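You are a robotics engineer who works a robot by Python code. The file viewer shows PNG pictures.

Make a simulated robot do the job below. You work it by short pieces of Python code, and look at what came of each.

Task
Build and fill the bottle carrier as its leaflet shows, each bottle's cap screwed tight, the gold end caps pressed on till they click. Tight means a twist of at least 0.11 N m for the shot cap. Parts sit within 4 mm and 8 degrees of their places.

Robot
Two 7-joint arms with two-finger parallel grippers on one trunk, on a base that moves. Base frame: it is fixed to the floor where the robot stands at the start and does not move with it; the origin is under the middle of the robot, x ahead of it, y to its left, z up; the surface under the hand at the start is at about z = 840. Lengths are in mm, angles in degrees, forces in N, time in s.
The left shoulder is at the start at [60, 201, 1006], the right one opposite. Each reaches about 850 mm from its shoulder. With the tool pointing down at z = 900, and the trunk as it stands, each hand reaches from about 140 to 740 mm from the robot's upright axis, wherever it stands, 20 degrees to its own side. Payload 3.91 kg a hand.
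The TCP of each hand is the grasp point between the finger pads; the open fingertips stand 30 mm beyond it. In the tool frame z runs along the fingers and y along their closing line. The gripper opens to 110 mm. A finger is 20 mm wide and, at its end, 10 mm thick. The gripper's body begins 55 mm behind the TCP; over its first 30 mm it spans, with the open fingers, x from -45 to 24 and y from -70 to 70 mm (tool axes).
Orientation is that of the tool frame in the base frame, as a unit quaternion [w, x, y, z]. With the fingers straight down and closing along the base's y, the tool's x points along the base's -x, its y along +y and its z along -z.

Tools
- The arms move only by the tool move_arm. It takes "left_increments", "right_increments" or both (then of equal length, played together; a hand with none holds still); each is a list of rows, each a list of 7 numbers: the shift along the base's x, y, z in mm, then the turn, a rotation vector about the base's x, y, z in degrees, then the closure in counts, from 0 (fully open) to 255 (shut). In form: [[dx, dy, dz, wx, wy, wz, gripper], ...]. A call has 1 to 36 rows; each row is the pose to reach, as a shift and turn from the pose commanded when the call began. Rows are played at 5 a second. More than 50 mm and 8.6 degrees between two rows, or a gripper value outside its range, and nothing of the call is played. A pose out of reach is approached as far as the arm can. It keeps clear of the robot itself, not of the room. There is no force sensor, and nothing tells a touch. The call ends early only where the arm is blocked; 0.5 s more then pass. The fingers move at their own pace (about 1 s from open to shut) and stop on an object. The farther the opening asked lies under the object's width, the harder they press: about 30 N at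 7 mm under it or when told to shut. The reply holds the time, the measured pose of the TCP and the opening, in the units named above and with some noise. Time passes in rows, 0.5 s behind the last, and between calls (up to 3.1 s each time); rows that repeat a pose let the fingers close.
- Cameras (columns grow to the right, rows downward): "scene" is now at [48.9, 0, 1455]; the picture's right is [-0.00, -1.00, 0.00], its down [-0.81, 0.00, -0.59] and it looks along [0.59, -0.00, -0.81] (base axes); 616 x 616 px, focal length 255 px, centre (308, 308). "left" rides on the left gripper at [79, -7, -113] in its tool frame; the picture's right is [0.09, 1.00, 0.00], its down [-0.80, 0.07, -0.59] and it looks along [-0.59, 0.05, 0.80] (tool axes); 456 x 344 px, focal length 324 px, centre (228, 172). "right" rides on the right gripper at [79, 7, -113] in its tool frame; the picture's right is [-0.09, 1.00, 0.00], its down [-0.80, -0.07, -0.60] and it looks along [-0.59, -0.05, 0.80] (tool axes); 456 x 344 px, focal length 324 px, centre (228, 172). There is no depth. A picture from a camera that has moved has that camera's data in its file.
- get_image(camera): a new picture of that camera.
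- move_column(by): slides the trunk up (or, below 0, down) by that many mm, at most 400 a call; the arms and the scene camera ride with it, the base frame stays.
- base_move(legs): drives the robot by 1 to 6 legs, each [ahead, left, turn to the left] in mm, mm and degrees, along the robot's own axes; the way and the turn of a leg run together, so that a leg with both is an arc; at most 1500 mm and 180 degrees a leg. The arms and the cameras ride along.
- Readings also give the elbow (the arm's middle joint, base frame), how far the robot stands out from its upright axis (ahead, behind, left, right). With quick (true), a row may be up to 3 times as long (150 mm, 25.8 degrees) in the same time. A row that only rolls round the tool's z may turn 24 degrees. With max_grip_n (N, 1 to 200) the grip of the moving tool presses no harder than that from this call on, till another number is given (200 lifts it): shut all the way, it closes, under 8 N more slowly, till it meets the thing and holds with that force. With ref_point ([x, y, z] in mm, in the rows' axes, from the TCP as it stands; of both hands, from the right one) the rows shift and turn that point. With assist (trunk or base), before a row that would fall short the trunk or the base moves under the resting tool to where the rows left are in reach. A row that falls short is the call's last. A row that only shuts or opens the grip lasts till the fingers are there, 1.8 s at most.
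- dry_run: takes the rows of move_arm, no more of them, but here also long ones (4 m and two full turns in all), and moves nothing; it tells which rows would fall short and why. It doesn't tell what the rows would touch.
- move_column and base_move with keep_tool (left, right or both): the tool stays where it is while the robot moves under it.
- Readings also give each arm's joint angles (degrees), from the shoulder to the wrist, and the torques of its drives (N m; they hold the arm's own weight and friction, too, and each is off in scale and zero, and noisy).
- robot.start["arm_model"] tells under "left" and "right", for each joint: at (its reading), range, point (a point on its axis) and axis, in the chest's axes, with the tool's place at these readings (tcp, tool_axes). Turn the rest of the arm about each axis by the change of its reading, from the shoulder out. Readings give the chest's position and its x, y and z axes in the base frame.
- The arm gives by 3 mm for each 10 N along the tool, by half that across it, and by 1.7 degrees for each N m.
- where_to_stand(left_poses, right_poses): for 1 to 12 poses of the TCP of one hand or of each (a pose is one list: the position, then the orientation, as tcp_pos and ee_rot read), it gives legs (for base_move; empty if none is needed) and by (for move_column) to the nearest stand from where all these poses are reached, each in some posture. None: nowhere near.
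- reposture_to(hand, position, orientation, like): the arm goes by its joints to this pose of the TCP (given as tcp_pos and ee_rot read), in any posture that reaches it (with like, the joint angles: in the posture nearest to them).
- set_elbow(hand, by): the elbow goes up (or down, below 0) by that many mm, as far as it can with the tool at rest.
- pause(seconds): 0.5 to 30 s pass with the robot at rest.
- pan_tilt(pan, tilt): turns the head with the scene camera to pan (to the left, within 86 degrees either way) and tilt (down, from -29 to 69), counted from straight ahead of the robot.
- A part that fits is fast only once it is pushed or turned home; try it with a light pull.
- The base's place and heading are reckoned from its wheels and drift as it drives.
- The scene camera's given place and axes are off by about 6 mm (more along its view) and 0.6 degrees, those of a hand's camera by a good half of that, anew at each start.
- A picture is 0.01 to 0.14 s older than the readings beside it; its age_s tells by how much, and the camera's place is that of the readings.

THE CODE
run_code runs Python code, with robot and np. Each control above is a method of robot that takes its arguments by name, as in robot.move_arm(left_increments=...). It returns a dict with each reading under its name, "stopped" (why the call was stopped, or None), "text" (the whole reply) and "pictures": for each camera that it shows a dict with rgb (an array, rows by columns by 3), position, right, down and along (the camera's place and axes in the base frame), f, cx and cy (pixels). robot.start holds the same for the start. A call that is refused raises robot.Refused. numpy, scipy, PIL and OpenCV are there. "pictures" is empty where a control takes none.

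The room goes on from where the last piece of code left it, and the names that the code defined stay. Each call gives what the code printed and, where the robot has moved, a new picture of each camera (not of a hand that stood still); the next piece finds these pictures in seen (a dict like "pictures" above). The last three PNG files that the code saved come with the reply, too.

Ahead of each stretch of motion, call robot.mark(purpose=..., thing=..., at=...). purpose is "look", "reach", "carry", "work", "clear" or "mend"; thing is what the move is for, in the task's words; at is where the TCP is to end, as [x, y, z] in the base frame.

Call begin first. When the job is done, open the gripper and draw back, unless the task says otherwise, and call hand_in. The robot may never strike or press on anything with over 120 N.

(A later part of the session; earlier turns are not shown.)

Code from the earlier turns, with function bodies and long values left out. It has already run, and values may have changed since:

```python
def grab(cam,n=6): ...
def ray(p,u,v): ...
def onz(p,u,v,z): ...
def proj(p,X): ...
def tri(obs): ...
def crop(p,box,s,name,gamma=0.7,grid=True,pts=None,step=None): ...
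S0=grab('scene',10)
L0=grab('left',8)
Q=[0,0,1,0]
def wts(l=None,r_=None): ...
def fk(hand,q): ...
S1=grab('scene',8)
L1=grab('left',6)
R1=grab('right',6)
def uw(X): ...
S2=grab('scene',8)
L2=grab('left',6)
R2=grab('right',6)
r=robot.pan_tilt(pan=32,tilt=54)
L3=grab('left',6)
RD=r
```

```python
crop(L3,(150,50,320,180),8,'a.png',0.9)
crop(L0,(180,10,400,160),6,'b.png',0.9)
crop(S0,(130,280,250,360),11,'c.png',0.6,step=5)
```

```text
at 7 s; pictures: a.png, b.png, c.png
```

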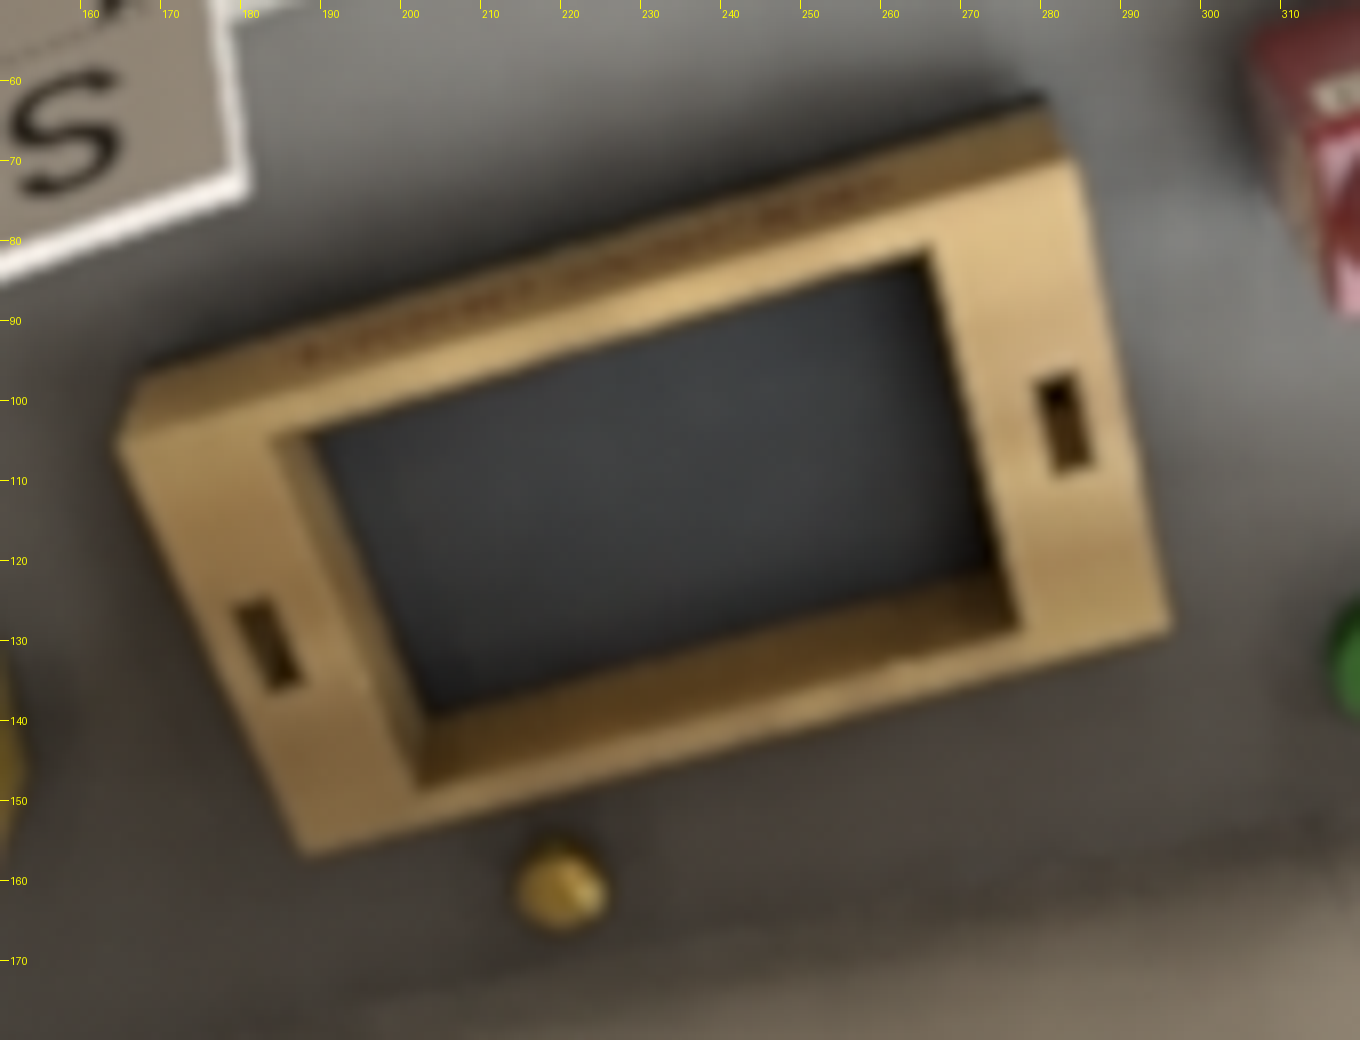

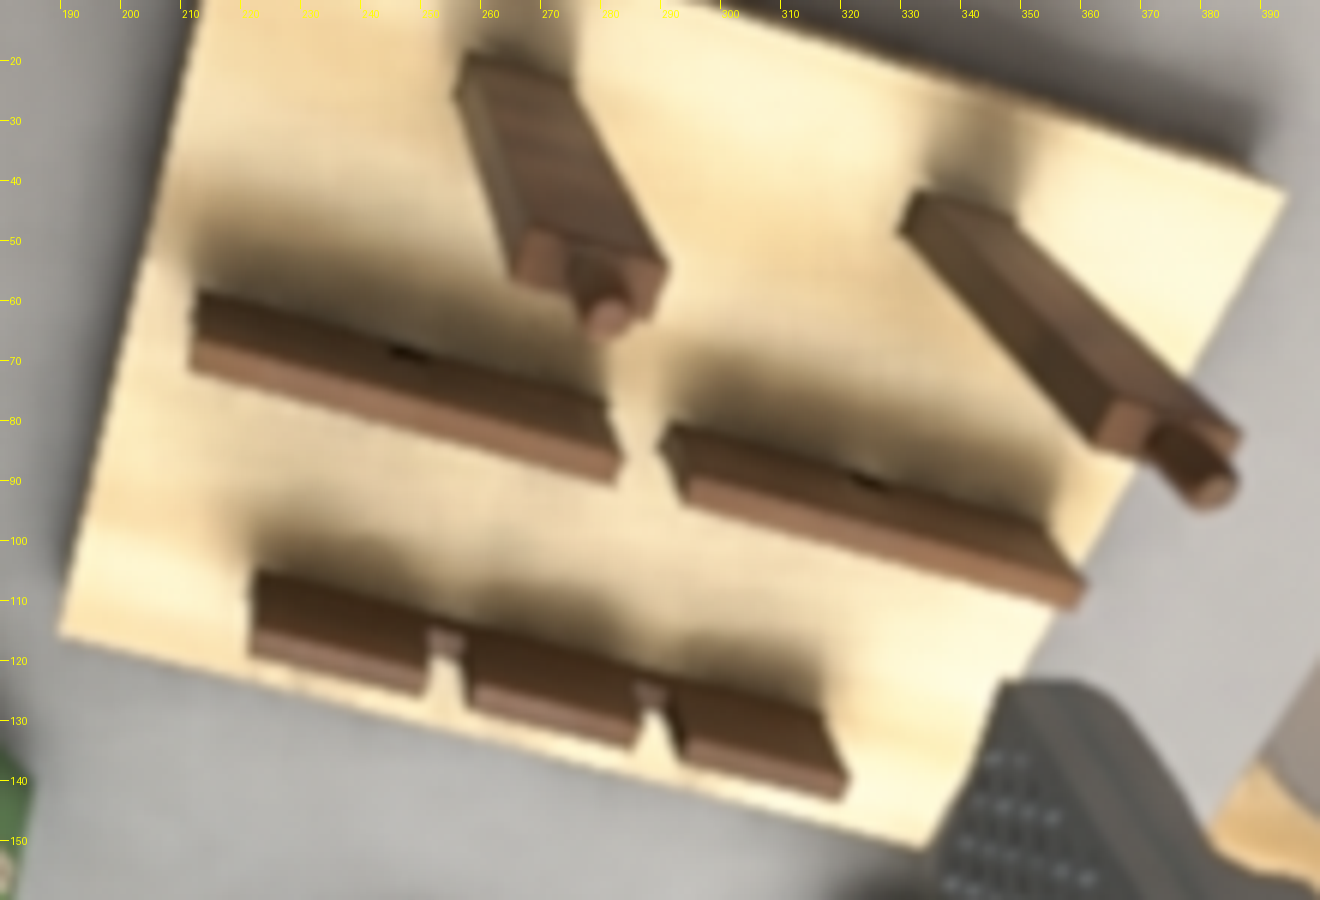

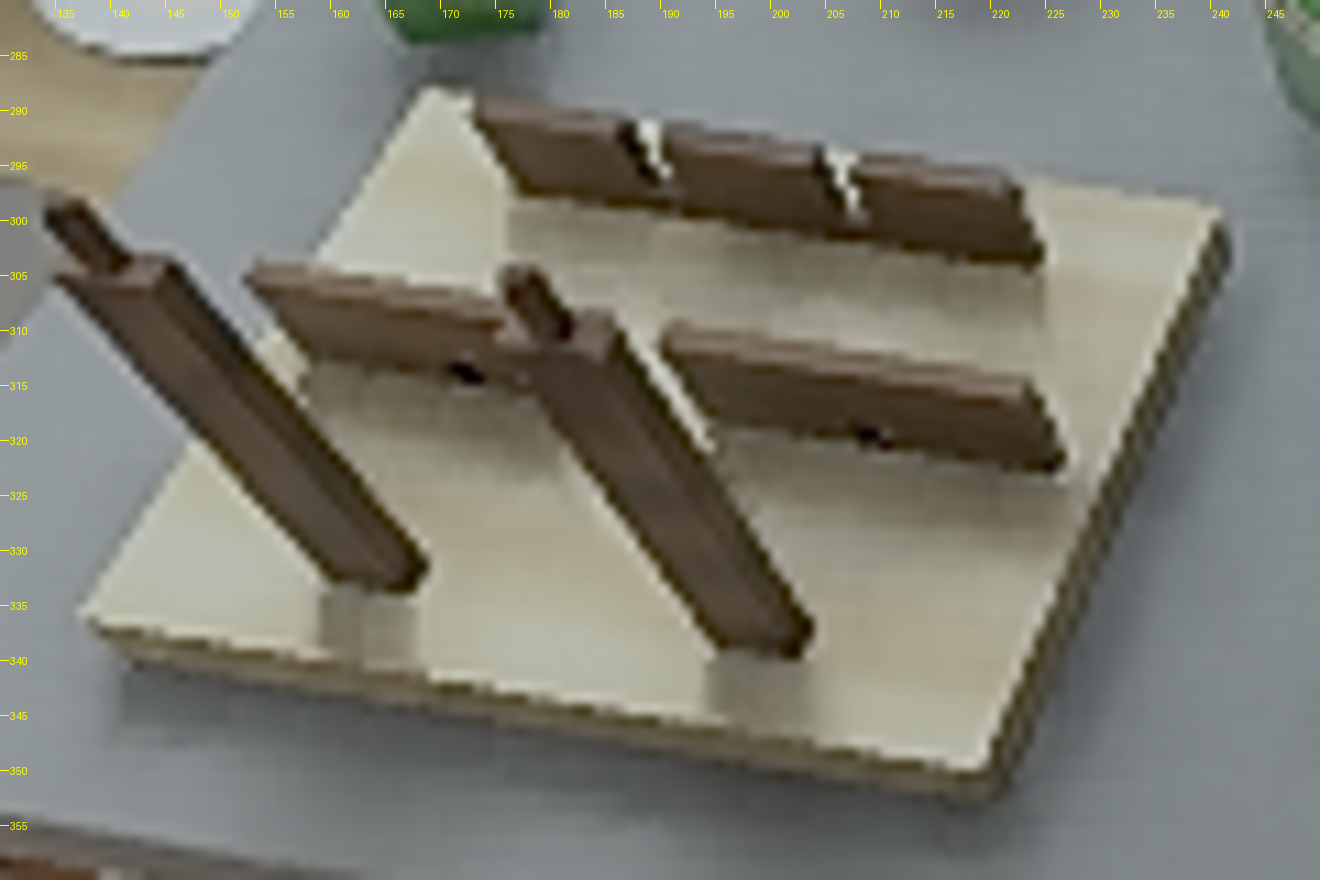

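```python
lib=r'''
import numpy as np, cv2
from scipy.spatial.transform import Rotation as Rot
from scipy.optimize import least_squares
from scipy import ndimage as ndi
from PIL import Image, ImageDraw
PAR={}; PRI={}; VIEWS={}; OBJ={}; OBS={}
def setp(n,v,s=None,keep=False):
    if not(keep and n in PAR): PAR[n]=float(v)
    PRI[n]=(float(v),s if s else 1e3)
def rz(a):
    a=np.radians(a);c,s=np.cos(a),np.sin(a);return np.array([[c,-s,0],[s,c,0],[0,0,1.]])
def rv(v):
    v=np.radians(np.asarray(v,float)); return cv2.Rodrigues(v)[0]
def addview(name,p,cam,stand):
    M=np.array([p['right'],p['down'],p['along']]).T
    U,_,Vt=np.linalg.svd(M); M=U@Vt
    VIEWS[name]=dict(p=p,cam=cam,stand=stand,R=M,t=np.array(p['position'],float),f=p['f'],cx=p['cx'],cy=p['cy'],img=p['rgbf'] if 'rgbf' in p else p['rgb'].astype(np.float32))
    for i in range(6):
        setp(f'v.{name}.{i}',0,(0.06 if i<3 else 0.35)*(2 if cam=='scene' else 1))
def campose(name,P=None):
    P=P or PAR; V=VIEWS[name]; c=V['cam']; s=V['stand']
    d=[P[f'c.{c}.{i}']+P[f'v.{name}.{i}'] for i in range(6)]
    R=V['R']@rv(d[:3]); t=V['t']+V['R']@np.array(d[3:])
    if f's.{s}.a' in P:
        Z=rz(P[f's.{s}.a']); o=np.array([90,73,0.]); R=Z@R; t=Z@(t-o)+o+[P[f's.{s}.x'],P[f's.{s}.y'],0]
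    return R,t
def prj(name,X,P=None,pose=None):
    V=VIEWS[name]; R,t=pose or campose(name,P); c=(np.asarray(X,float)-t)@R
    return np.stack([V['cx']+V['f']*c[...,0]/c[...,2],V['cy']+V['f']*c[...,1]/c[...,2]],-1)
def vray(name,u,v,pose=None):
    V=VIEWS[name]; R,t=pose or campose(name)
    d=np.stack([(np.asarray(u,float)-V['cx'])/V['f'],(np.asarray(v,float)-V['cy'])/V['f'],np.ones_like(np.asarray(u,float))],-1)@R.T
    return t,d
def vz(name,u,v,z):
    t,d=vray(name,u,v); return t+d*((z-t[2])/d[...,2])[...,None]
def vtri(obs):
    A=np.zeros((3,3));b=np.zeros(3)
    for n,u,v in obs:
        t,d=vray(n,u,v);d=d/np.linalg.norm(d);M=np.eye(3)-np.outer(d,d);A+=M;b+=M@t
    X=np.linalg.solve(A,b)
    return X.round(1),[np.round(prj(n,X)-[u,v],1).tolist() for n,u,v in obs]
class Spy(dict):
    def __init__(s,d): super().__init__(d); s.used=set()
    def __getitem__(s,k): s.used.add(k); return super().__getitem__(k)
def ringpts(c,r,n=48):
    a=np.arange(n+1)*2*np.pi/n; return np.asarray(c)+r*np.stack([np.cos(a),np.sin(a),0*a],1)
def obsres(key,P):
    view,obj,kind=key[:3]; F=OBJ[obj](P); pose=campose(view,P); out=[]
    for feat,uv,sig in OBS[key]:
        uv=np.asarray(uv,float)
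        if kind=='p': out.append((prj(view,F[feat],pose=pose)-uv)/sig)
        elif isinstance(feat,tuple):
            a,b=prj(view,[F[feat[0]],F[feat[1]]],pose=pose); d=b-a; d/=np.linalg.norm(d)
            out.append(((uv-a)@np.array([-d[1],d[0]]))/sig)
        else:
            c,r=F[feat]; t,d=vray(view,uv[:,0],uv[:,1],pose); X=t+d*((c[2]-t[2])/d[:,2])[:,None]
            e=X-c; Y=c+e*(r/np.linalg.norm(e,axis=1))[:,None]; T=np.stack([-e[:,1],e[:,0],0*e[:,0]],1)*0.01
            y=prj(view,Y,pose=pose); tt=prj(view,Y+T,pose=pose)-y; tt/=np.linalg.norm(tt,axis=1)[:,None]
            out.append(((uv-y)*np.stack([-tt[:,1],tt[:,0]],1)).sum(1)/sig)
    return np.concatenate(out) if out else np.zeros(0)
COV={}
def solve(keys=None,free=None,it=6,verbose=True):
    keys=[k for k in (keys or OBS) if len(OBS[k])]; use={}
    for k in keys:
        s=Spy(PAR); obsres(k,s); use[k]=[n for n in s.used if (free is None or free(n)) and PRI[n][1]>1e-6]
    names=sorted(set(n for k in keys for n in use[k])); ix={n:i for i,n in enumerate(names)}
    for _ in range(it):
        H=np.diag([1/PRI[n][1]**2 for n in names]); g=np.array([(PAR[n]-PRI[n][0])/PRI[n][1]**2 for n in names])
        for k in keys:
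            if not use[k]: continue
            r=obsres(k,PAR); J=np.zeros((len(r),len(use[k])))
            for j,n in enumerate(use[k]):
                v=PAR[n]; PAR[n]=v+1e-3; J[:,j]=(obsres(k,PAR)-r)/1e-3; PAR[n]=v
            w=1/np.sqrt(1+r**2) if (_<2 and it>3) else 1/(1+(r/1.2)**2); I=[ix[n] for n in use[k]]
            H[np.ix_(I,I)]+=J.T@(J*w[:,None]); g[I]+=J.T@(w*r)
        d=-np.linalg.solve(H,g)
        for n,x in zip(names,d): PAR[n]+=x
        if np.abs(d).max()<0.004 and _>=2: break
    C=np.sqrt(np.diag(np.linalg.inv(H))); COV.update(zip(names,C))
    if verbose:
        print(' '.join(f"{k[0]}/{k[1]}/{k[2]}:{np.median(np.abs(obsres(k,PAR))):.2f}" for k in keys))
def show(pre):
    print(' '.join(f"{n}={PAR[n]:.2f}({COV.get(n,0):.2f})" for n in PAR if n.startswith(pre)))
def addpts(view,obj,d,sig=0.6):
    OBS[(view,obj,'p')]=[(k,v,sig) for k,v in d.items()]
def sample(img,uv):
    return np.stack([ndi.map_coordinates(img[...,c],[uv[...,1]-.5,uv[...,0]-.5],order=3,mode='nearest',prefilter=True) for c in range(3)],-1)
def findedge(view,uv,nrm,rad,thr):
    img=VIEWS[view]['img']; s=np.arange(-rad-1,rad+1.01,0.125); tg=np.stack([nrm[:,1],-nrm[:,0]],1)
    G=uv[:,None,None,:]+s[None,:,None,None]*nrm[:,None,None,:]+np.array([-.8,0,.8])[None,None,:,None]*tg[:,None,None,:]
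    I=sample(img,G).mean(2); D=ndi.gaussian_filter1d(I,4,axis=1,order=1,mode='nearest')*8; m=np.linalg.norm(D,axis=2); out=[]
    for i in range(len(uv)):
        pk=[j for j in range(8,len(s)-8) if m[i,j]>=m[i,j-1] and m[i,j]>m[i,j+1] and m[i,j]>thr]
        if not pk: continue
        j=max(pk,key=lambda j:m[i,j]*np.exp(-.5*(s[j]/rad)**2))
        a,b,c=m[i,j-1:j+2]; o=.5*(a-c)/(a-2*b+c)
        out.append(uv[i]+(s[j]+o*.125)*nrm[i])
    return np.array(out).reshape(-1,2)
MASK={}
def okpx(view,uv,ex=None):
    H,W=VIEWS[view]['img'].shape[:2]; ok=(uv[:,0]>3)&(uv[:,0]<W-3)&(uv[:,1]>3)&(uv[:,1]<H-3)
    for poly in MASK.get(view,[])+(ex or []):
        pl=np.array(poly,np.float32); ok&=np.array([cv2.pointPolygonTest(pl,(float(u),float(v)),True)<-2.5 for u,v in uv])
    return ok
def addedges(view,obj,feats,rad=2.0,thr=4,ex=None,sig=0.35,trim=2.5):
    F=OBJ[obj](PAR); L=[]
    for ft in feats:
        rng=None
        if isinstance(ft,list): ft,rng=ft[0],ft[1:]
        if isinstance(ft,tuple):
            A,B=np.array(F[ft[0]]),np.array(F[ft[1]])
            if rng: A,B=A+(B-A)*rng[0],A+(B-A)*rng[1]
            a,b=prj(view,[A,B]); l=np.linalg.norm(b-a)
            if l<2*trim: continue
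            n=int(np.clip((l-2*trim)/2.5,1,16)); ts=(trim+(np.arange(n)+.5)/n*(l-2*trim))/l
            uv=a+ts[:,None]*(b-a); d=(b-a)/l; nr=np.tile([-d[1],d[0]],(n,1))
        else:
            c,r=F[ft]; t=campose(view)[1]; a0=np.degrees(np.arctan2(c[1]-t[1],c[0]-t[0])); rng=rng or (-180,180)
            n=max(3,int((rng[1]-rng[0])/12)); an=np.radians(a0+rng[0]+(np.arange(n)+.5)/n*(rng[1]-rng[0]))
            f=lambda an:prj(view,c+r*np.stack([np.cos(an),np.sin(an),0*an],1)); uv=f(an); d=f(an+.01)-uv; d/=np.linalg.norm(d,axis=1)[:,None]; nr=np.stack([-d[:,1],d[:,0]],1)
        ok=okpx(view,uv,ex)
        if ok.sum()==0: continue
        e=findedge(view,uv[ok],nr[ok],rad,thr)
        if len(e): L.append((ft,e,sig*max(1,np.sqrt(len(e)/4))))
    OBS[(view,obj,'e')]=L
def vis(view,box,s,fn,objs=(),gamma=0.8,pts=(),segs=(),dots=True):
    V=VIEWS[view]; a=np.clip(255*(np.clip(V['img'],0,255)/255)**gamma,0,255).astype(np.uint8); box=[int(b) for b in box]
    im=Image.fromarray(a).crop(box); im=im.resize((int(im.width*s),int(im.height*s)),Image.BICUBIC); d=ImageDraw.Draw(im)
    T=lambda uv:[tuple(x) for x in ((np.asarray(uv).reshape(-1,2)-box[:2])*s)]
    st=10 if s>=5 else 20
    for u in range((box[0]//st+1)*st,box[2],st):
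        x=(u-box[0])*s; d.line([(x,0),(x,8)],fill=(255,255,0)); d.text((x+2,8),str(u),fill=(255,255,0))
    for v in range((box[1]//st+1)*st,box[3],st):
        y=(v-box[1])*s; d.line([(0,y),(8,y)],fill=(255,255,0)); d.text((10,y-5),str(v),fill=(255,255,0))
    for o in objs:
        F=OBJ[o](PAR)
        for e in F['_e']:
            if isinstance(e,tuple): d.line(T(prj(view,[F[e[0]],F[e[1]]])),fill=(0,255,255))
            else: d.line(T(prj(view,ringpts(*F[e]))),fill=(0,255,255))
        if dots:
            for k in OBS:
                if k[:2]==(view,o):
                    for ft,uv,_ in OBS[k]:
                        for x,y in T(uv): d.ellipse([x-1.5,y-1.5,x+1.5,y+1.5],fill=(255,0,255))
    for X in pts:
        (x,y),=T(prj(view,X)); d.line([(x-6,y),(x+6,y)],fill=(255,0,0)); d.line([(x,y-6),(x,y+6)],fill=(255,0,0))
    for S in segs: d.line(T(prj(view,S)),fill=(255,255,0))
    im.save(fn); return im
def rect(F,pre,c,a,du,dw,z,off=(0,0),edges=True):
    # corners: F/B = front/back (local -x/+x), L/R = local +y/-y
    Z=rz(a)
    for n,(i,j) in dict(FL=(-1,1),FR=(-1,-1),BR=(1,-1),BL=(1,1)).items():
        F[pre+n]=np.array([c[0],c[1],z])+Z@[off[0]+i*du/2,off[1]+j*dw/2,0]
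    if edges: F.setdefault('_e',[]).extend(loop(pre))
def loop(p): return [(p+'FL',p+'FR'),(p+'FR',p+'BR'),(p+'BR',p+'BL'),(p+'BL',p+'FL')]
def boxobj(n,kind):
    def f(P):
        F={}; c=(P[n+'.x'],P[n+'.y']); a=P[n+'.a']
        rect(F,'t',c,a,P[kind+'.du'],P[kind+'.dw'],P[n+'.z']); rect(F,'b',c,a,P[kind+'.du'],P[kind+'.dw'],P['rack.z'] if n!='rack' else P['tab.z'],edges=False)
        F['_e']+=[('t'+k,'b'+k) for k in('FL','FR','BR','BL')]
        if kind=='post':
            F['pin']=(np.array([c[0],c[1],P[n+'.z']+P['post.ph']]),P['post.pr']); F['pc']=F['pin'][0]; F['_e'].append('pin')
        return F
    OBJ[n]=f
def carrier(n):
    def f(P):
        F={}; c=(P[n+'.x'],P[n+'.y']); a=P[n+'.a']; z=P['car.z']
        rect(F,'o',c,a,P['car.U'],P['car.W'],z); rect(F,'i',c,a,P['car.u'],P['car.w'],z); rect(F,'f',c,a,P['car.u'],P['car.w'],P['car.zf'])
        rect(F,'b',c,a,P['car.U'],P['car.W'],P['car.zf'],edges=False)
        rect(F,'l',c,a,P['car.su'],P['car.sw'],z,(0,P['car.s'])); rect(F,'r',c,a,P['car.su'],P['car.sw'],z,(0,-P['car.s']))
        return F
    OBJ[n]=f
'''
open('lib.py','w').write(lib); exec(lib)
for c in ('scene','left','right'):
    for i in range(6): setp(f'c.{c}.{i}',0,(0.6 if i<3 else 6)*(1 if c=='scene' else 0.5))
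for s in (0,1):
    setp(f's.{s}.x',0,3);setp(f's.{s}.y',0,3);setp(f's.{s}.a',0,0.5)
for i,st in enumerate([0,0,1,2]):
    for c,l in (('scene','S'),('left','L'),('right','R')): addview(f'{l}{i}',globals()[f'{l}{i}'],c,st)
setp('tab.z',840,4)
for k,v in dict(x=718,y=25,a=-10,z=882,zf=846,U=112,W=216,u=92,w=144,su=22,sw=11,s=90).items(): setp('car.'+k,v)
carrier('car')
for n,kind,v in [('rack','rack',(470,320,-12,858)),('ld','ld',(530,320,-12,882)),('c1','cd',(470,280,-12,882)),('c2','cd',(490,380,-12,882)),('p1','post',(400,290,-12,990)),('p2','post',(420,390,-12,990))]:
    for k,x in zip('xyaz',v): setp(n+'.'+k,x)
    boxobj(n,kind)
for k,v in {'rack.du':180,'rack.dw':230,'ld.du':6,'ld.dw':140,'cd.du':6,'cd.dw':90,'post.du':10,'post.dw':22,'post.ph':20,'post.pr':4}.items(): setp(k,v,20)
addpts('L3','car',dict(oFR=(164.3,105.3),oFL=(284.5,69.7),oBL=(296.4,129),oBR=(187.5,157.3),iFR=(183.5,104.7),iFL=(266.5,80.5),iBL=(277.8,129),iBR=(202,149.3),fBR=(203.3,140),lFR=(279,97.5),lFL=(284.7,96.2),lBL=(287.2,108.3),lBR=(281.7,109.7),rFR=(178.8,125.7),rFL=(183.7,124.3),rBL=(188,135.7),rBR=(183.3,137)))
addpts('R2','car',dict(oBR=(245,159.7),iBR=(263.8,156.3),iFR=(269.7,106.3),oFL=(382,106.3),fBR=(265.5,146.5)))
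addpts('L1','car',dict(oBL=(158.3,202.7),iBL=(143.3,196.3),iFL=(146,161.7)))
addpts('S0','car',dict(oBL=(271,234.2),oFL=(264,256.7),iFL=(274,255.7),iBL=(279.3,237)))
addpts('S2','car',dict(oBL=(293,277.8),oBR=(350.5,283),iBL=(301,280.5)))
addpts('L0','rack',dict(tBR=(189.7,115.7),tBL=(334,151.5),tFL=(394.5,42.5)))
addpts('L1','rack',dict(tBR=(195.7,84),tBL=(316,115.5),tFL=(361.7,21)))
addpts('L2','rack',dict(tBR=(152.3,25.7),tBL=(287.3,64)))
addpts('S0','rack',dict(tBR=(241,299),tBL=(168.5,287.7),tFL=(137,336),tFR=(219.5,350.3),bFR=(220.7,353.5)))
addpts('S2','rack',dict(tBR=(268.3,345),tBL=(199,334.2),tFL=(174.3,385.5),tFR=(252,400)))
addpts('L0','ld',dict(tBR=(221.2,119.3),tBL=(320,143.5),tFL=(321.7,139.7),tFR=(221.7,115.5),bFR=(222.5,104.3),bFL=(317,129)))
addpts('S0','ld',dict(tBL=(173.5,288.3),tFL=(172.5,290),tBR=(222.7,295.7),tFR=(222,297.7),bFR=(224,304.3),bFL=(177,297.5)))
addpts('L0','c1',dict(tBR=(211.3,71.5),tBL=(282.5,91),tFL=(284,86.3),tFR=(212,66.3),bFR=(213,58)))
addpts('S0','c1',dict(tBR=(223.5,314.3),tFR=(222.7,316.3),tBL=(191,309),tFL=(190,311),bFR=(226,323)))
addpts('L0','c2',dict(tBR=(293.7,93.7),tBL=(359,112),tFL=(361.3,107.3),tFR=(295.3,89),bFR=(291.7,80.3)))
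addpts('S0','c2',dict(tBL=(153.3,303.3),tFL=(152,305.3),bFL=(158,312.3)))
addpts('L0','p1',dict(tBR=(264.7,56.7),tFR=(267.7,47.7),tFL=(291.5,54.3),bFR=(258,18.3),bBR=(255.7,25.7),bFL=(275.5,23.3),pc=(281,63.3)))
addpts('S0','p1',dict(tBR=(185.7,308.3),tFR=(184,312.3),tFL=(175,310.7),bFR=(202.3,340),bBR=(204,337),bFL=(195,338.7),pc=(177.3,305)))
addpts('L0','p2',dict(tBR=(362,84.3),tFR=(366.7,76),tFL=(387.3,82.3),bFR=(333,41.5),bBR=(329.5,48.3),pc=(382,91.5)))
addpts('S0','p2',dict(tBR=(145,303.3),tFR=(143,306.7),tFL=(134.7,305.3),bFR=(167.3,334),bBR=(169,331.3),bFL=(160,332.7),pc=(135.7,299)))
solve(it=12)
for p in ('c.','s.','tab','car','rack','ld','c1','c2','cd','p1','p2','post'): show(p)
```

```text
L3/car/p:0.26 R2/car/p:0.38 L1/car/p:0.67 S0/car/p:0.29 S2/car/p:0.35 L0/rack/p:0.35 L1/rack/p:0.13 L2/rack/p:0.17 S0/rack/p:0.37 S2/rack/p:0.17 L0/ld/p:0.32 S0/ld/p:0.12 L0/c1/p:0.15 S0/c1/p:0.18 L0/c2/p:0.24 S0/c2/p:0.21 L0/p1/p:0.22 S0/p1/p:0.29 L0/p2/p:0.17 S0/p2/p:0.16
c.scene.0=-0.26(0.24) c.scene.1=0.35(0.24) c.scene.2=-0.11(0.25) c.scene.3=-2.06(3.42) c.scene.4=3.77(3.51) c.scene.5=-1.77(3.30) c.left.0=0.06(0.15) c.left.1=0.02(0.18) c.left.2=-0.06(0.20) c.left.3=-0.71(2.44) c.left.4=1.62(2.34) c.left.5=-0.28(2.25) c.right.0=0.25(0.25) c.right.1=0.03(0.25) c.right.2=-0.07(0.25) c.right.3=0.00(2.56) c.right.4=-1.97(2.51) c.right.5=-1.54(2.50)
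s.0.x=-1.75(1.69) s.0.y=-3.62(2.09) s.0.a=-0.85(0.21) s.1.x=0.28(1.77) s.1.y=-0.60(2.06) s.1.a=-0.95(0.21)
tab.z=838.16(3.42)
car.x=704.35(3.78) car.y=12.68(2.64) car.a=-8.52(0.27) car.z=884.61(4.59) car.zf=851.11(5.18) car.U=114.06(1.39) car.W=213.54(1.97) car.u=95.73(1.22) car.w=148.44(1.46) car.su=24.07(0.88) car.sw=9.72(0.79) car.s=93.44(0.87)
rack.x=454.41(3.55) rack.y=316.23(3.20) rack.a=-11.29(0.33) rack.z=853.99(3.81) rack.du=171.62(1.43) rack.dw=231.76(1.84)
ld.x=512.73(3.75) ld.y=304.26(3.20) ld.a=-10.97(0.44) ld.z=886.40(3.82) ld.du=6.44(0.81) ld.dw=147.20(1.45)
c1.x=442.73(3.41) c1.y=262.06(2.98) c1.a=-11.33(0.52) c1.z=887.28(3.84)
c2.x=464.31(3.79) c2.y=370.39(3.51) c2.a=-11.40(0.54) c2.z=886.33(3.92)
cd.du=6.51(0.50) cd.dw=94.48(0.99)
p1.x=384.48(3.30) p1.y=278.86(2.99) p1.a=-11.01(1.30) p1.z=981.67(3.23)
p2.x=404.39(3.64) p2.y=377.72(3.49) p2.a=-12.06(1.46) p2.z=978.89(3.20)
post.du=8.89(0.40) post.dw=22.51(0.47) post.ph=19.64(0.89) post.pr=4.00(20.00)
at 7 s; pictures: none, as the robot has not moved
```

```python
lib2=r'''
from scipy.spatial.transform import Slerp
def q2R(q): return Rot.from_quat([q[1],q[2],q[3],q[0]]).as_matrix()
def R2q(R): q=Rot.from_matrix(R).as_quat(); return [q[3],q[0],q[1],q[2]]
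DOWN=np.diag([-1.,1,-1])
def ori(yaw,lean=0):
    # lean>0: wrist displaced toward the camera's look direction (tool -x)
    return rz(yaw)@rv([0,lean,0])@DOWN
def yawof(R): return np.degrees(np.arctan2(R[1,1],R[0,1]))-90
CMD={}; LOG=[]
def sync(h,r,keepg=True):
    CMD[h]=dict(p=np.array(r[h+'_tcp_pos'],float),R=q2R(r[h+'_ee_rot']),g=CMD.get(h,{}).get('g',0))
def gc(gap): return float(np.clip(255*(1-gap/110.),0,255))
def plan(h,wps,v=230,w=38,acc=600,blend=0.0):
    # wps: list of dict(p,R,g,v); smooth path through them, 5 rows a second
    c=CMD[h]; Ps=[c['p']];Rs=[c['R']];Gs=[c['g']];Vs=[]
    for x in wps:
        Ps.append(np.array(x.get('p',Ps[-1]),float)); Rs.append(x.get('R',Rs[-1])); Gs.append(x.get('g',Gs[-1])); Vs.append(x.get('v',v))
    T=[0]
    for i in range(len(wps)):
        a=np.degrees(Rot.from_matrix(Rs[i+1]@Rs[i].T).magnitude())
        T.append(T[-1]+max(np.linalg.norm(Ps[i+1]-Ps[i])/Vs[i],a/w,wps[i].get('t',0),1e-3))
    T=np.array(T); ramp=0.3
    n=max(1,int(np.ceil((T[-1]+ramp)/0.2))); tt=np.linspace(0,n*0.2,2001); sp=np.minimum(1,np.minimum(tt,tt[-1]-tt)/ramp+1e-6); s=np.cumsum(sp); s=s/s[-1]*T[-1]
    ts=np.clip(np.interp((np.arange(n)+1)*0.2,tt,s),0,T[-1]); ts[-1]=T[-1]
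    sl=Slerp(T,Rot.from_matrix(np.array(Rs))); Ps=np.array(Ps)
    return [(np.array([np.interp(t,T,Ps[:,k]) for k in range(3)]),sl(t).as_matrix(),float(np.interp(t,T,Gs))) for t in ts]
def torows(h,poses):
    c=CMD[h]; return [[float(x) for x in list(p-c['p'])+list(np.degrees(Rot.from_matrix(R@c['R'].T).as_rotvec()))]+[int(round(g))] for p,R,g in poses]
def brief(r,h):
    R=q2R(r[h+'_ee_rot']); c=CMD[h]
    return f"t={r['time_s']} {h} p={r[h+'_tcp_pos']} err={np.round(np.array(r[h+'_tcp_pos'])-c['p'],1).tolist()} rerr={np.round(np.degrees(Rot.from_matrix(R@c['R'].T).as_rotvec()),1).tolist()} gap={r[h+'_finger_gap']} elbow={r[h+'_elbow']}\n   q={r[h+'_joint angles']} tq={r[h+'_joint torques']} stopped={r['stopped']}"
def play(h,poses,quiet=False,**kw):
    global RD
    for i in range(0,len(poses),36):
        ch=poses[i:i+36]; r=robot.move_arm(**{h+'_increments':torows(h,ch)},**kw); RD=r
        CMD[h]=dict(p=ch[-1][0].copy(),R=ch[-1][1].copy(),g=ch[-1][2]); LOG.append((h,dict(CMD[h]),{k:v for k,v in r.items() if k!='pictures'},{k:{a:b for a,b in p.items() if a!='rgb'} for k,p in r['pictures'].items()}))
        if not quiet: print(brief(r,h))
        if r['stopped']:
            print(r['text']); sync(h,r); raise RuntimeError('stopped')
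    return r
def go(h,wps,v=230,w=38,**kw): return play(h,plan(h,wps,v,w),**kw)
def dry(h,wps,v=230,w=38):
    ps=plan(h,wps,v,w); k=int(np.ceil(len(ps)/36)); ps=ps[::-1][::k][::-1]
    print(len(ps)*k,'rows:',robot.dry_run(**{h+'_increments':torows(h,ps)})['text'])
def grip(h,g,n=1,**kw): return play(h,[(CMD[h]['p'],CMD[h]['R'],g)]*n,**kw)
STAND=2
def snap(name,cam,n=6):
    p=grab(cam,n); addview(name,p,cam,STAND); VIEWS[name]['rd']={k:v for k,v in RD.items() if k!='pictures'}; VIEWS[name]['cmd']=dict(CMD[cam]) if cam in CMD else None
    return name
'''
open('lib2.py','w').write(lib2); exec(lib2)
sync('left',RD);sync('right',RD)
for p,t,q in [(L0,[374.8,241.4,1172.2],[0,0,1,-.001]),(L1,[374.4,242.1,1297.3],[-.001,0,1,-.001]),(L2,[462.8,314.1,1297.7],[0,.001,1,-.001]),(L3,RD['left_tcp_pos'],RD['left_ee_rot'])]:
    R=q2R(q); print((R.T@(p['position']-t)).round(2),(R.T@np.array([p['right'],p['down'],p['along']]).T).T.round(4).tolist())
hov=np.array([PAR['ld.x'],PAR['ld.y'],965.])
dry('left',[dict(p=[520,260,1150],R=ori(-75),g=gc(50)),dict(p=hov,R=ori(-101)),dict(p=hov-[0,0,70]),dict(p=hov+[0,0,30]),dict(p=[704,13,990],R=ori(-98.5)),dict(p=[704,13,895])])
```

```text
[  79.1    -8.02 -111.88] [[0.0893, 0.996, -0.0025], [-0.8015, 0.0703, -0.5937], [-0.5912, 0.055, 0.8046]]
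[  78.63   -8.03 -112.63] [[0.0872, 0.9962, -0.0009], [-0.8012, 0.0695, -0.5942], [-0.5919, 0.0525, 0.8043]]
[  78.68   -9.28 -112.68] [[0.0883, 0.9961, -0.0017], [-0.8029, 0.07, -0.592], [-0.5896, 0.0537, 0.8059]]
[  79.12   -8.24 -113.14] [[0.0878, 0.9961, 0.0008], [-0.8012, 0.0711, -0.5941], [-0.5919, 0.0516, 0.8044]]
25 rows: every row is in reach
at 7 s; pictures: scene
```

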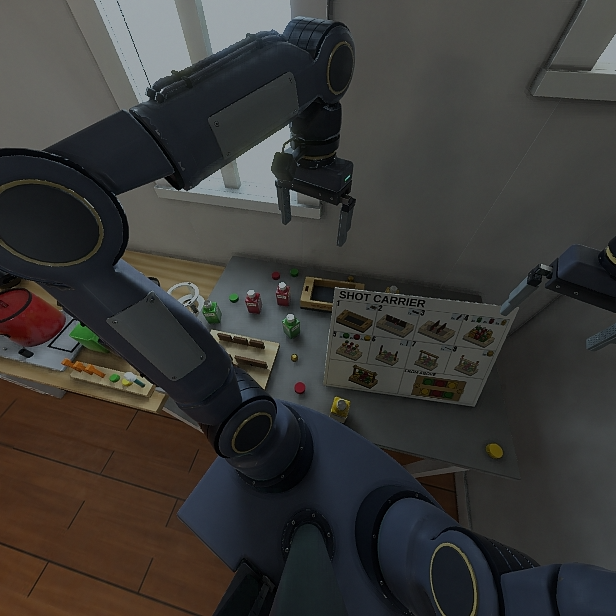

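```python
robot.mark(purpose="reach",thing="long divider",at=[513,304,896])
go('left',[dict(p=[520,270,1130],R=ori(-72),g=gc(80))]); snap('L4','left')
go('left',[dict(p=hov,R=ori(-101),g=gc(50))]); snap('L5','left')
vis('L4',(0,0,456,230),3,'a.png',['car','rack','ld','c1','c2'])
vis('L5',(0,0,456,230),3,'b.png',['car','rack','ld','c1','c2'])
```

```text
t=9.9 left p=[517.9, 271.5, 1128.7] err=[-2.1, 1.5, -1.3] rerr=[-0.1, 0.2, 0.2] gap=79.5 elbow=[236.2, 348.2, 1442.7]
   q=[1.5, -12.9, -21.0, 115.8, -24.4, 70.1, -56.5] tq=[-1.47, -3.04, 1.85, -7.42, -0.05, 0.12, 0.0] stopped=None
t=11.9 left p=[510.1, 306.1, 966.6] err=[-2.6, 1.8, 1.6] rerr=[0.0, 0.2, -0.1] gap=55.5 elbow=[350.8, 294.4, 1440.4]
   q=[12.0, 9.2, -36.2, 128.2, -15.9, 30.4, -104.9] tq=[-2.62, -8.73, 0.69, -4.45, -0.1, 0.14, 0.0] stopped=None
at 12 s; pictures: scene, left, a.png, b.png
```

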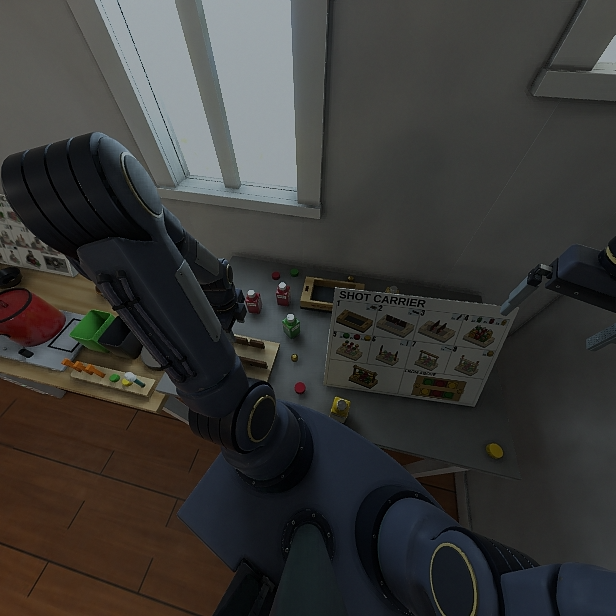

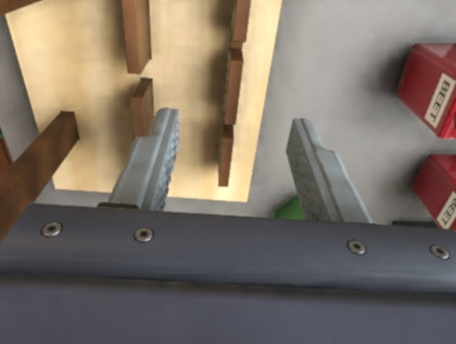

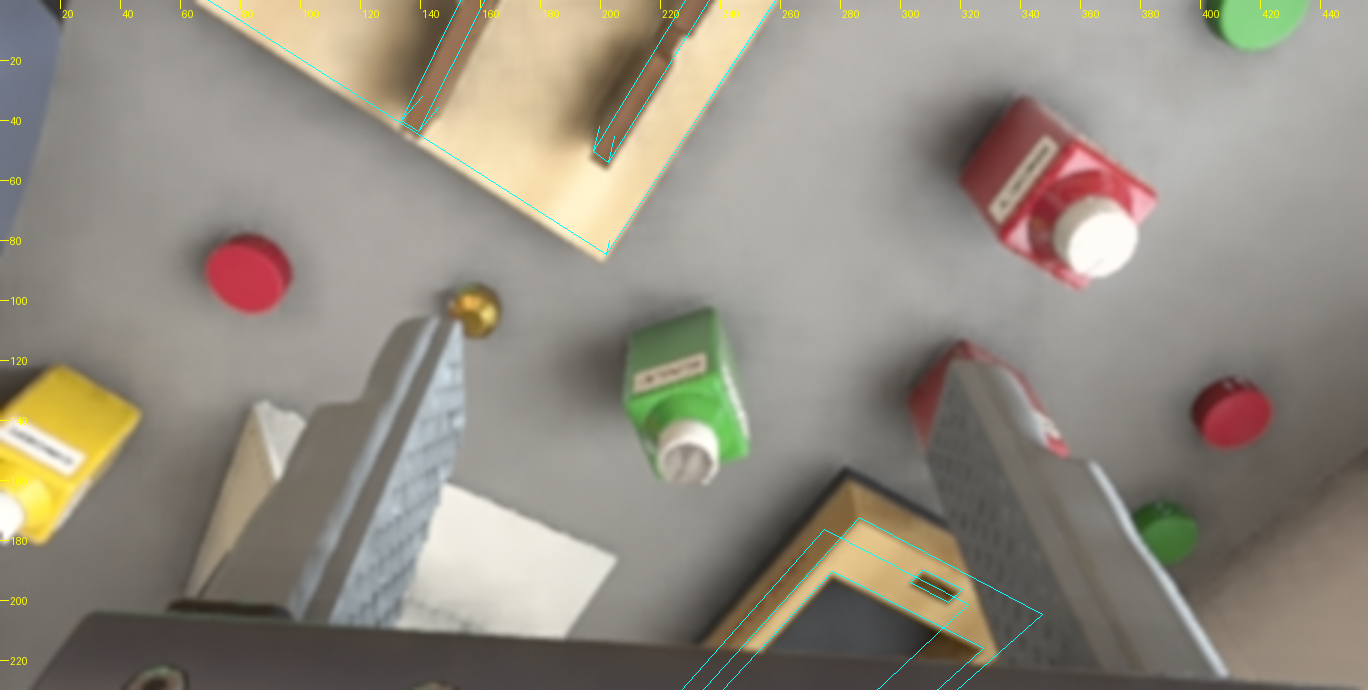

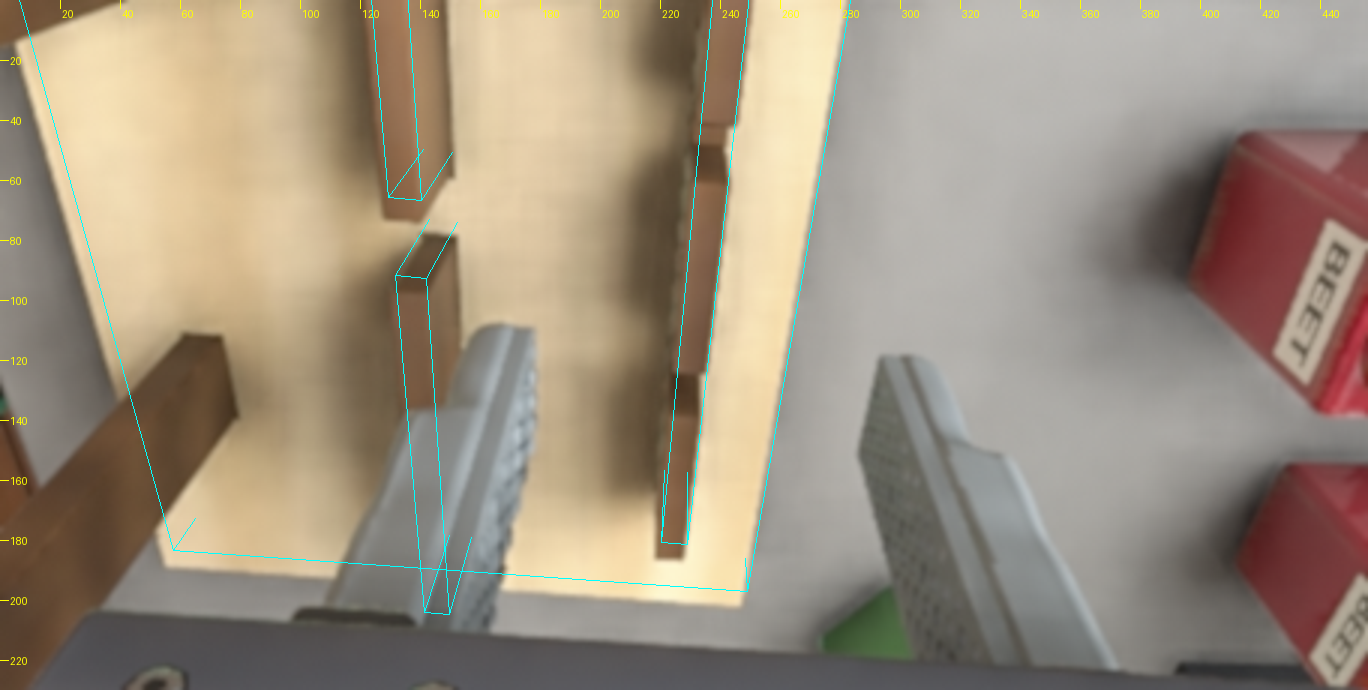

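```python
snap('L6','left')
print(VIEWS['L5']['t'],VIEWS['L6']['t'],seen['left']['position'])
for n in ('L4','L5'):
    V=VIEWS[n];R=q2R(V['rd']['left_ee_rot']);print((R.T@(V['t']-V['rd']['left_tcp_pos'])).round(2))
    print(LOG[-1][3]['left']['position'])
vis('L6',(100,0,300,215),5,'a.png')
vis('L4',(120,0,340,215),5,'b.png')
```

```text
[ 518.1  383.4 1078.1] [ 518.1  383.4 1078.1] [ 518.1  383.4 1078.1]
[  76.01   -8.07 -112.62]
Traceback (most recent call last):
  File "code17", line 6, in <module>
    print(LOG[-1][3]['left']['position'])
          ~~~~~~~~~~^^^^^^^^
KeyError: 'left'
at 12 s; pictures: none, as the robot has not moved
```

```python
for n in ('L4','L5'):
    V=VIEWS[n];R=q2R(V['rd']['left_ee_rot']);print((R.T@(V['t']-V['rd']['left_tcp_pos'])).round(2),(R.T@V['R']).T.round(4).tolist(), (V['t']-R@[79,-7,-113]).round(1),V['cmd']['p'],V['p']['age_s'])
    rd=V['rd']; t,Rt,_=fk('left',rd['left_joint angles']); C=np.array(rd['chest axes']).T; print('fk',(C@t+rd['chest position']).round(1),rd['chest position'])
print(RD['text'])
vis('L6',(100,0,300,215),5,'a.png')
vis('L4',(120,0,340,215),5,'b.png')
```

```text
[  76.01   -8.07 -112.62] [[0.0851, 0.9964, -0.0002], [-0.7999, 0.0682, -0.5963], [-0.5941, 0.0509, 0.8028]] [ 517.8  268.3 1128.3] [ 520.  270. 1130.] 0.025
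fk [ 516.8  270.7 1129.6] [89.7, 73.3, 1130.7]
[  77.36   -7.38 -111.5 ] [[0.0885, 0.9961, -0.0013], [-0.7999, 0.0703, -0.596], [-0.5935, 0.0538, 0.803]] [509.4 304.6 965.1] [512.73168692 304.25783073 965.        ] 0.028
fk [510.5 306.3 966.5] [90.0, 73.2, 1130.7]
time_s: 11.9
left_tcp_pos: [510.1, 306.1, 966.6]
left_ee_rot: [-0.001, 0.772, 0.635, -0.001]
left_finger_gap: 55.5
left_joint angles: [12.0, 9.2, -36.2, 128.2, -15.9, 30.4, -104.9]
left_joint torques: [-2.62, -8.73, 0.69, -4.45, -0.1, 0.14, 0.0]
left_elbow: [350.8, 294.4, 1440.4]
right_tcp_pos: [356.2, -282.8, 1257.9]
right_ee_rot: [0.0, 0.265, 0.964, 0.0]
right_finger_gap: 110.2
right_joint angles: [-13.1, 11.9, 11.2, 83.8, -20.5, 93.0, 24.7]
right_joint torques: [-3.16, -6.89, 1.82, -6.18, 0.07, 0.12, 0.04]
right_elbow: [44.2, -249.0, 1446.4]
left joints allow a turn about the tool's z of: [70.0, -350.0]
trunk travel left (down, up): [-574.0, 16.0]
robot x, y, heading: [86.0, 76.9, -30.6]
stands out: [462.0, 287.0, 514.0, 374.0]
chest position: [90.0, 73.2, 1130.7]
chest axes: [[0.86, -0.5103, -0.0012], [0.5103, 0.86, -0.0004], [0.0013, -0.0002, 1.0]]
head pan, tilt: [32.1, 54.0]
at 12 s; pictures: a.png, b.png
```

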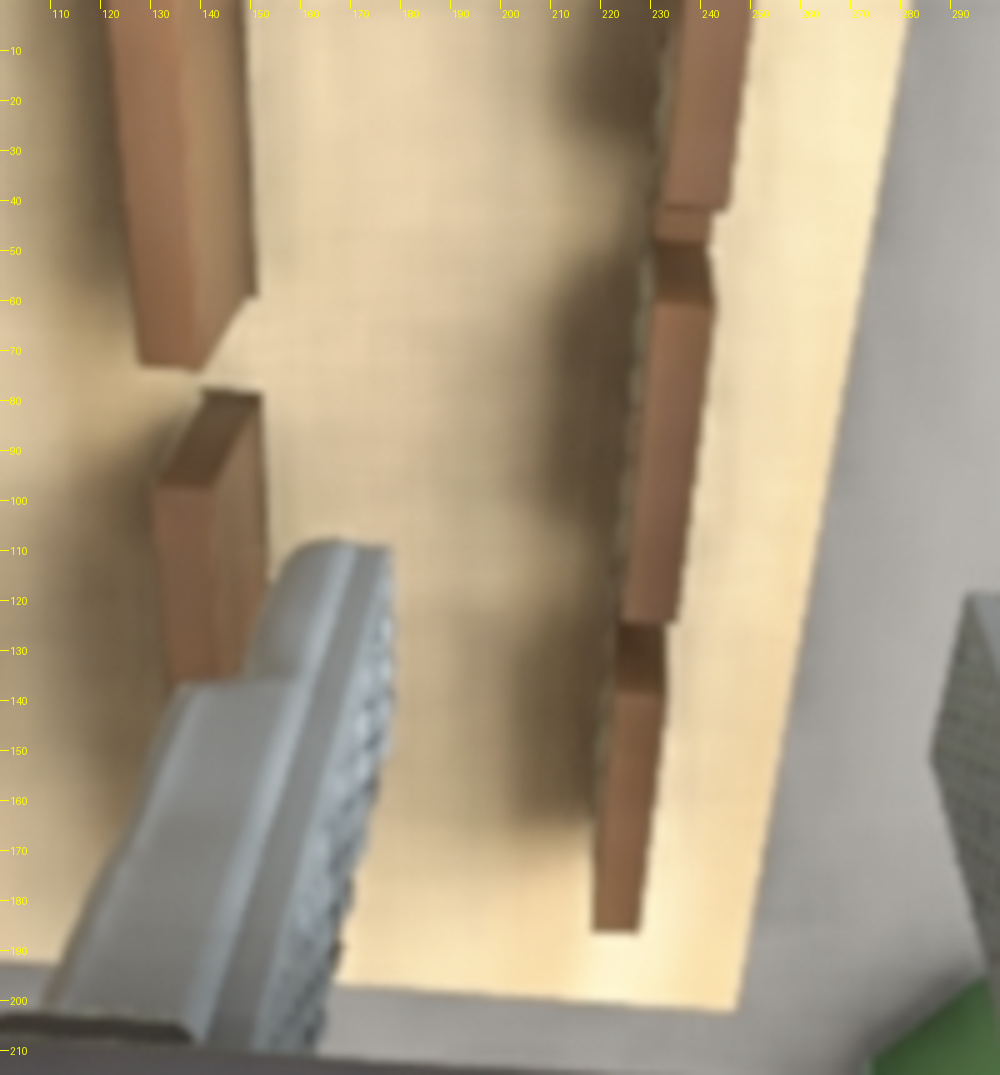

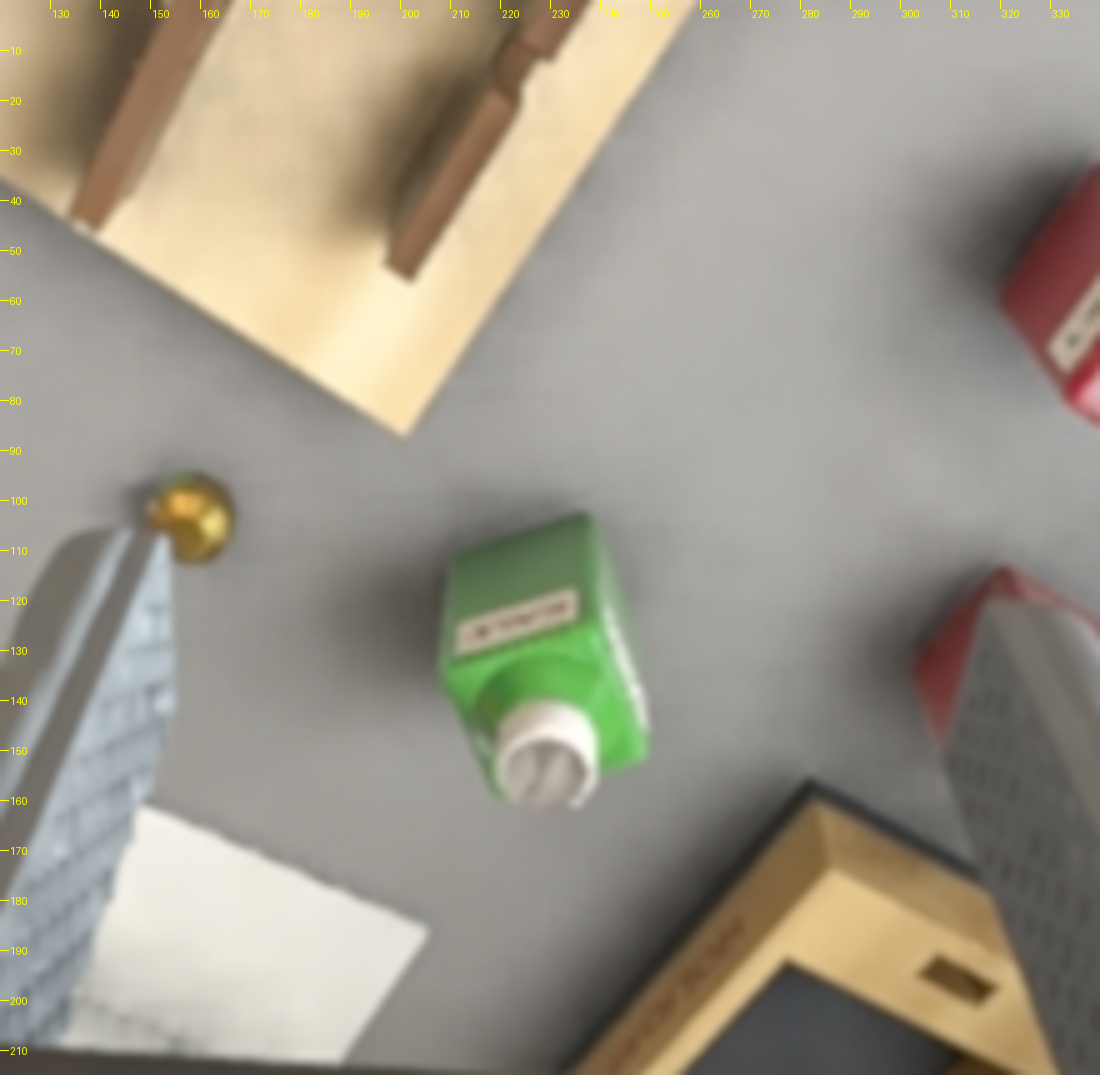

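```python
RD=robot.pause(seconds=0.5); print(brief(RD,'left'))
snap('L6','left')
V=VIEWS['L6'];R=q2R(V['rd']['left_ee_rot']);print(V['t'],(R.T@(V['t']-V['rd']['left_tcp_pos'])).round(2),(R.T@V['R']).T.round(4).tolist(), (V['t']-R@[79,-7,-113]).round(1),V['cmd']['p'],V['p']['age_s'])
a=VIEWS['L5']['img'].mean(2)[0:200,0:110].astype(np.float32);b=VIEWS['L6']['img'].mean(2)[0:200,0:110].astype(np.float32)
W=np.eye(2,3,dtype=np.float32);print(cv2.findTransformECC(a,b,W,cv2.MOTION_TRANSLATION)[1])
x=[robot.get_image(camera='left')['pictures']['left'] for i in range(3)]
print([np.abs(x[0]['rgb'].astype(float)-y['rgb']).mean() for y in x],[y['age_s'] for y in x],[y['position'] for y in x])
```

```text
t=12.4 left p=[510.5, 304.9, 964.1] err=[-2.2, 0.6, -0.9] rerr=[-0.1, 0.2, 0.3] gap=50.2 elbow=[352.6, 296.4, 1438.6]
   q=[12.0, 9.4, -36.2, 128.1, -15.7, 30.5, -104.6] tq=[-1.95, -9.17, 0.29, -4.22, -0.09, 0.15, -0.03] stopped=None
[ 517.3  382.5 1077.2] [  77.31   -8.2  -113.21] [[0.0885, 0.9961, -0.0012], [-0.8008, 0.0704, -0.5948], [-0.5924, 0.0536, 0.8039]] [509.  303.5 964.3] [512.73168692 304.25783073 965.        ] 0.039
[[ 1.         0.        -1.4369618]
 [ 0.         1.        -1.5077055]]
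[np.float64(0.0), np.float64(4.4583822079423365), np.float64(3.6186675506595947)] [0.039, 0.039, 0.039] [array([ 517.3,  382.5, 1077.2]), array([ 517.3,  382.5, 1077.2]), array([ 517.3,  382.5, 1077.2])]
at 12 s; pictures: scene, left
```

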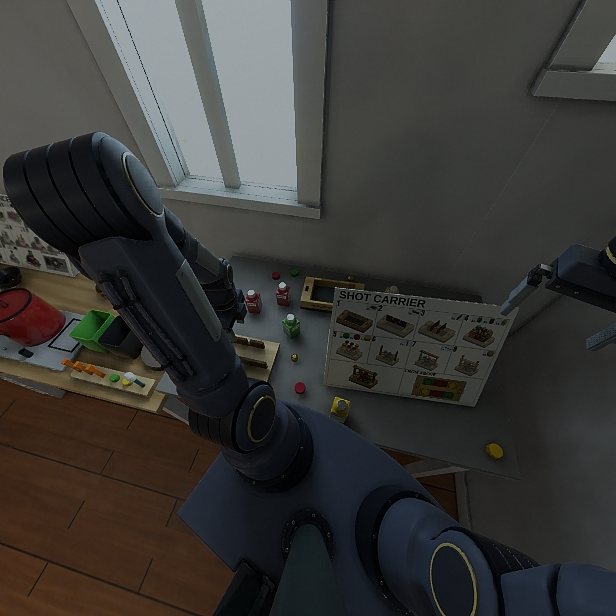

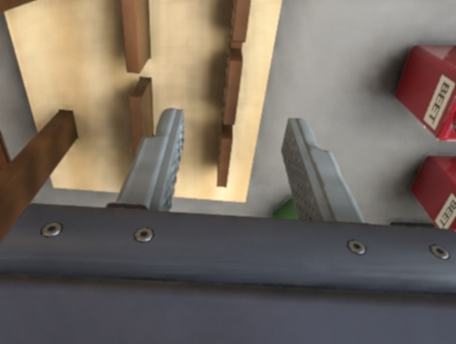

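```python
MT={'left':np.array([79,-7.5,-113.]),'right':np.array([79,7.3,-113.])}
def mountR(sgn):
    al=np.array([-.5915,.0533*sgn,.8046]);ri=np.array([.0893*sgn,.996,0]);al/=np.linalg.norm(al);ri-=al*(ri@al);ri/=np.linalg.norm(ri);return np.array([ri,np.cross(al,ri),al]).T
MR={'left':mountR(1),'right':mountR(-1)}
print(MR['left'].T)
def toolcam(h,P=None):
    P=P or PAR; d=[P[f'c.{h}.{i}'] for i in range(6)]
    return MR[h]@rv(d[:3]),MT[h]+MR[h]@np.array(d[3:])
def prjtool(h,X):
    R,t=toolcam(h); c=(np.asarray(X,float)-t)@R
    return np.stack([228+323.9*c[...,0]/c[...,2],172+323.9*c[...,1]/c[...,2]],-1)
def fingermask(h,g):
    M=[]
    for s in(-1,1):
        pts=[[x,s*(g/2+y),z] for x in(-11,11) for y,z in((0,30.5),(10.5,30.5),(0,8),(17,8),(0,-50),(24,-50))]
        M.append(cv2.convexHull(prjtool(h,pts).astype(np.float32)).reshape(-1,2).tolist())
    M.append([[-5,197],[460,221],[460,350],[-5,350]] if h=='left' else [[-5,226],[460,203],[460,350],[-5,350]])
    return M
for n,g in dict(L0=110,L1=110,L2=110,L3=110,L4=79.5,L6=50.2).items(): MASK[n]=fingermask('left',g)
for n in('R0','R1','R2','R3'): MASK[n]=fingermask('right',110)
for g in (110,79.5,55.5,50.2): print(g,prjtool('left',[[10,-g/2,30],[-10,-g/2,30],[10,g/2,30],[-10,g/2,30]]).round(1).tolist())
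print(prjtool('right',[[10,-55,30],[-10,-55,30],[10,55,30],[-10,55,30]]).round(1).tolist())
im=vis('L6',(110,90,360,225),5,'a.png');d=ImageDraw.Draw(im)
for m in MASK['L6']: d.polygon([((u-110)*5,(v-90)*5) for u,v in m],outline=(0,255,0))
im.save('a.png')
vis('L4',(220,140,340,220),10,'b.png')
```

```text
[[ 8.94576640e-02  9.95990603e-01 -2.13883765e-04]
 [-8.01347656e-01  7.18477367e-02 -5.93868535e-01]
 [-5.91472113e-01  5.32974871e-02  8.04562066e-01]]
110 [[116.6, 99.1], [121.1, 135.7], [343.2, 118.1], [331.8, 152.1]]
79.5 [[149.1, 101.9], [151.2, 138.1], [312.8, 115.6], [303.5, 149.9]]
55.5 [[174.4, 104.0], [174.7, 139.9], [288.6, 113.5], [281.0, 148.2]]
50.2 [[179.9, 104.4], [179.8, 140.3], [283.3, 113.1], [276.0, 147.8]]
[[115.4, 126.6], [126.4, 159.8], [340.1, 108.6], [335.7, 144.3]]
at 12 s; pictures: a.png, b.png
```

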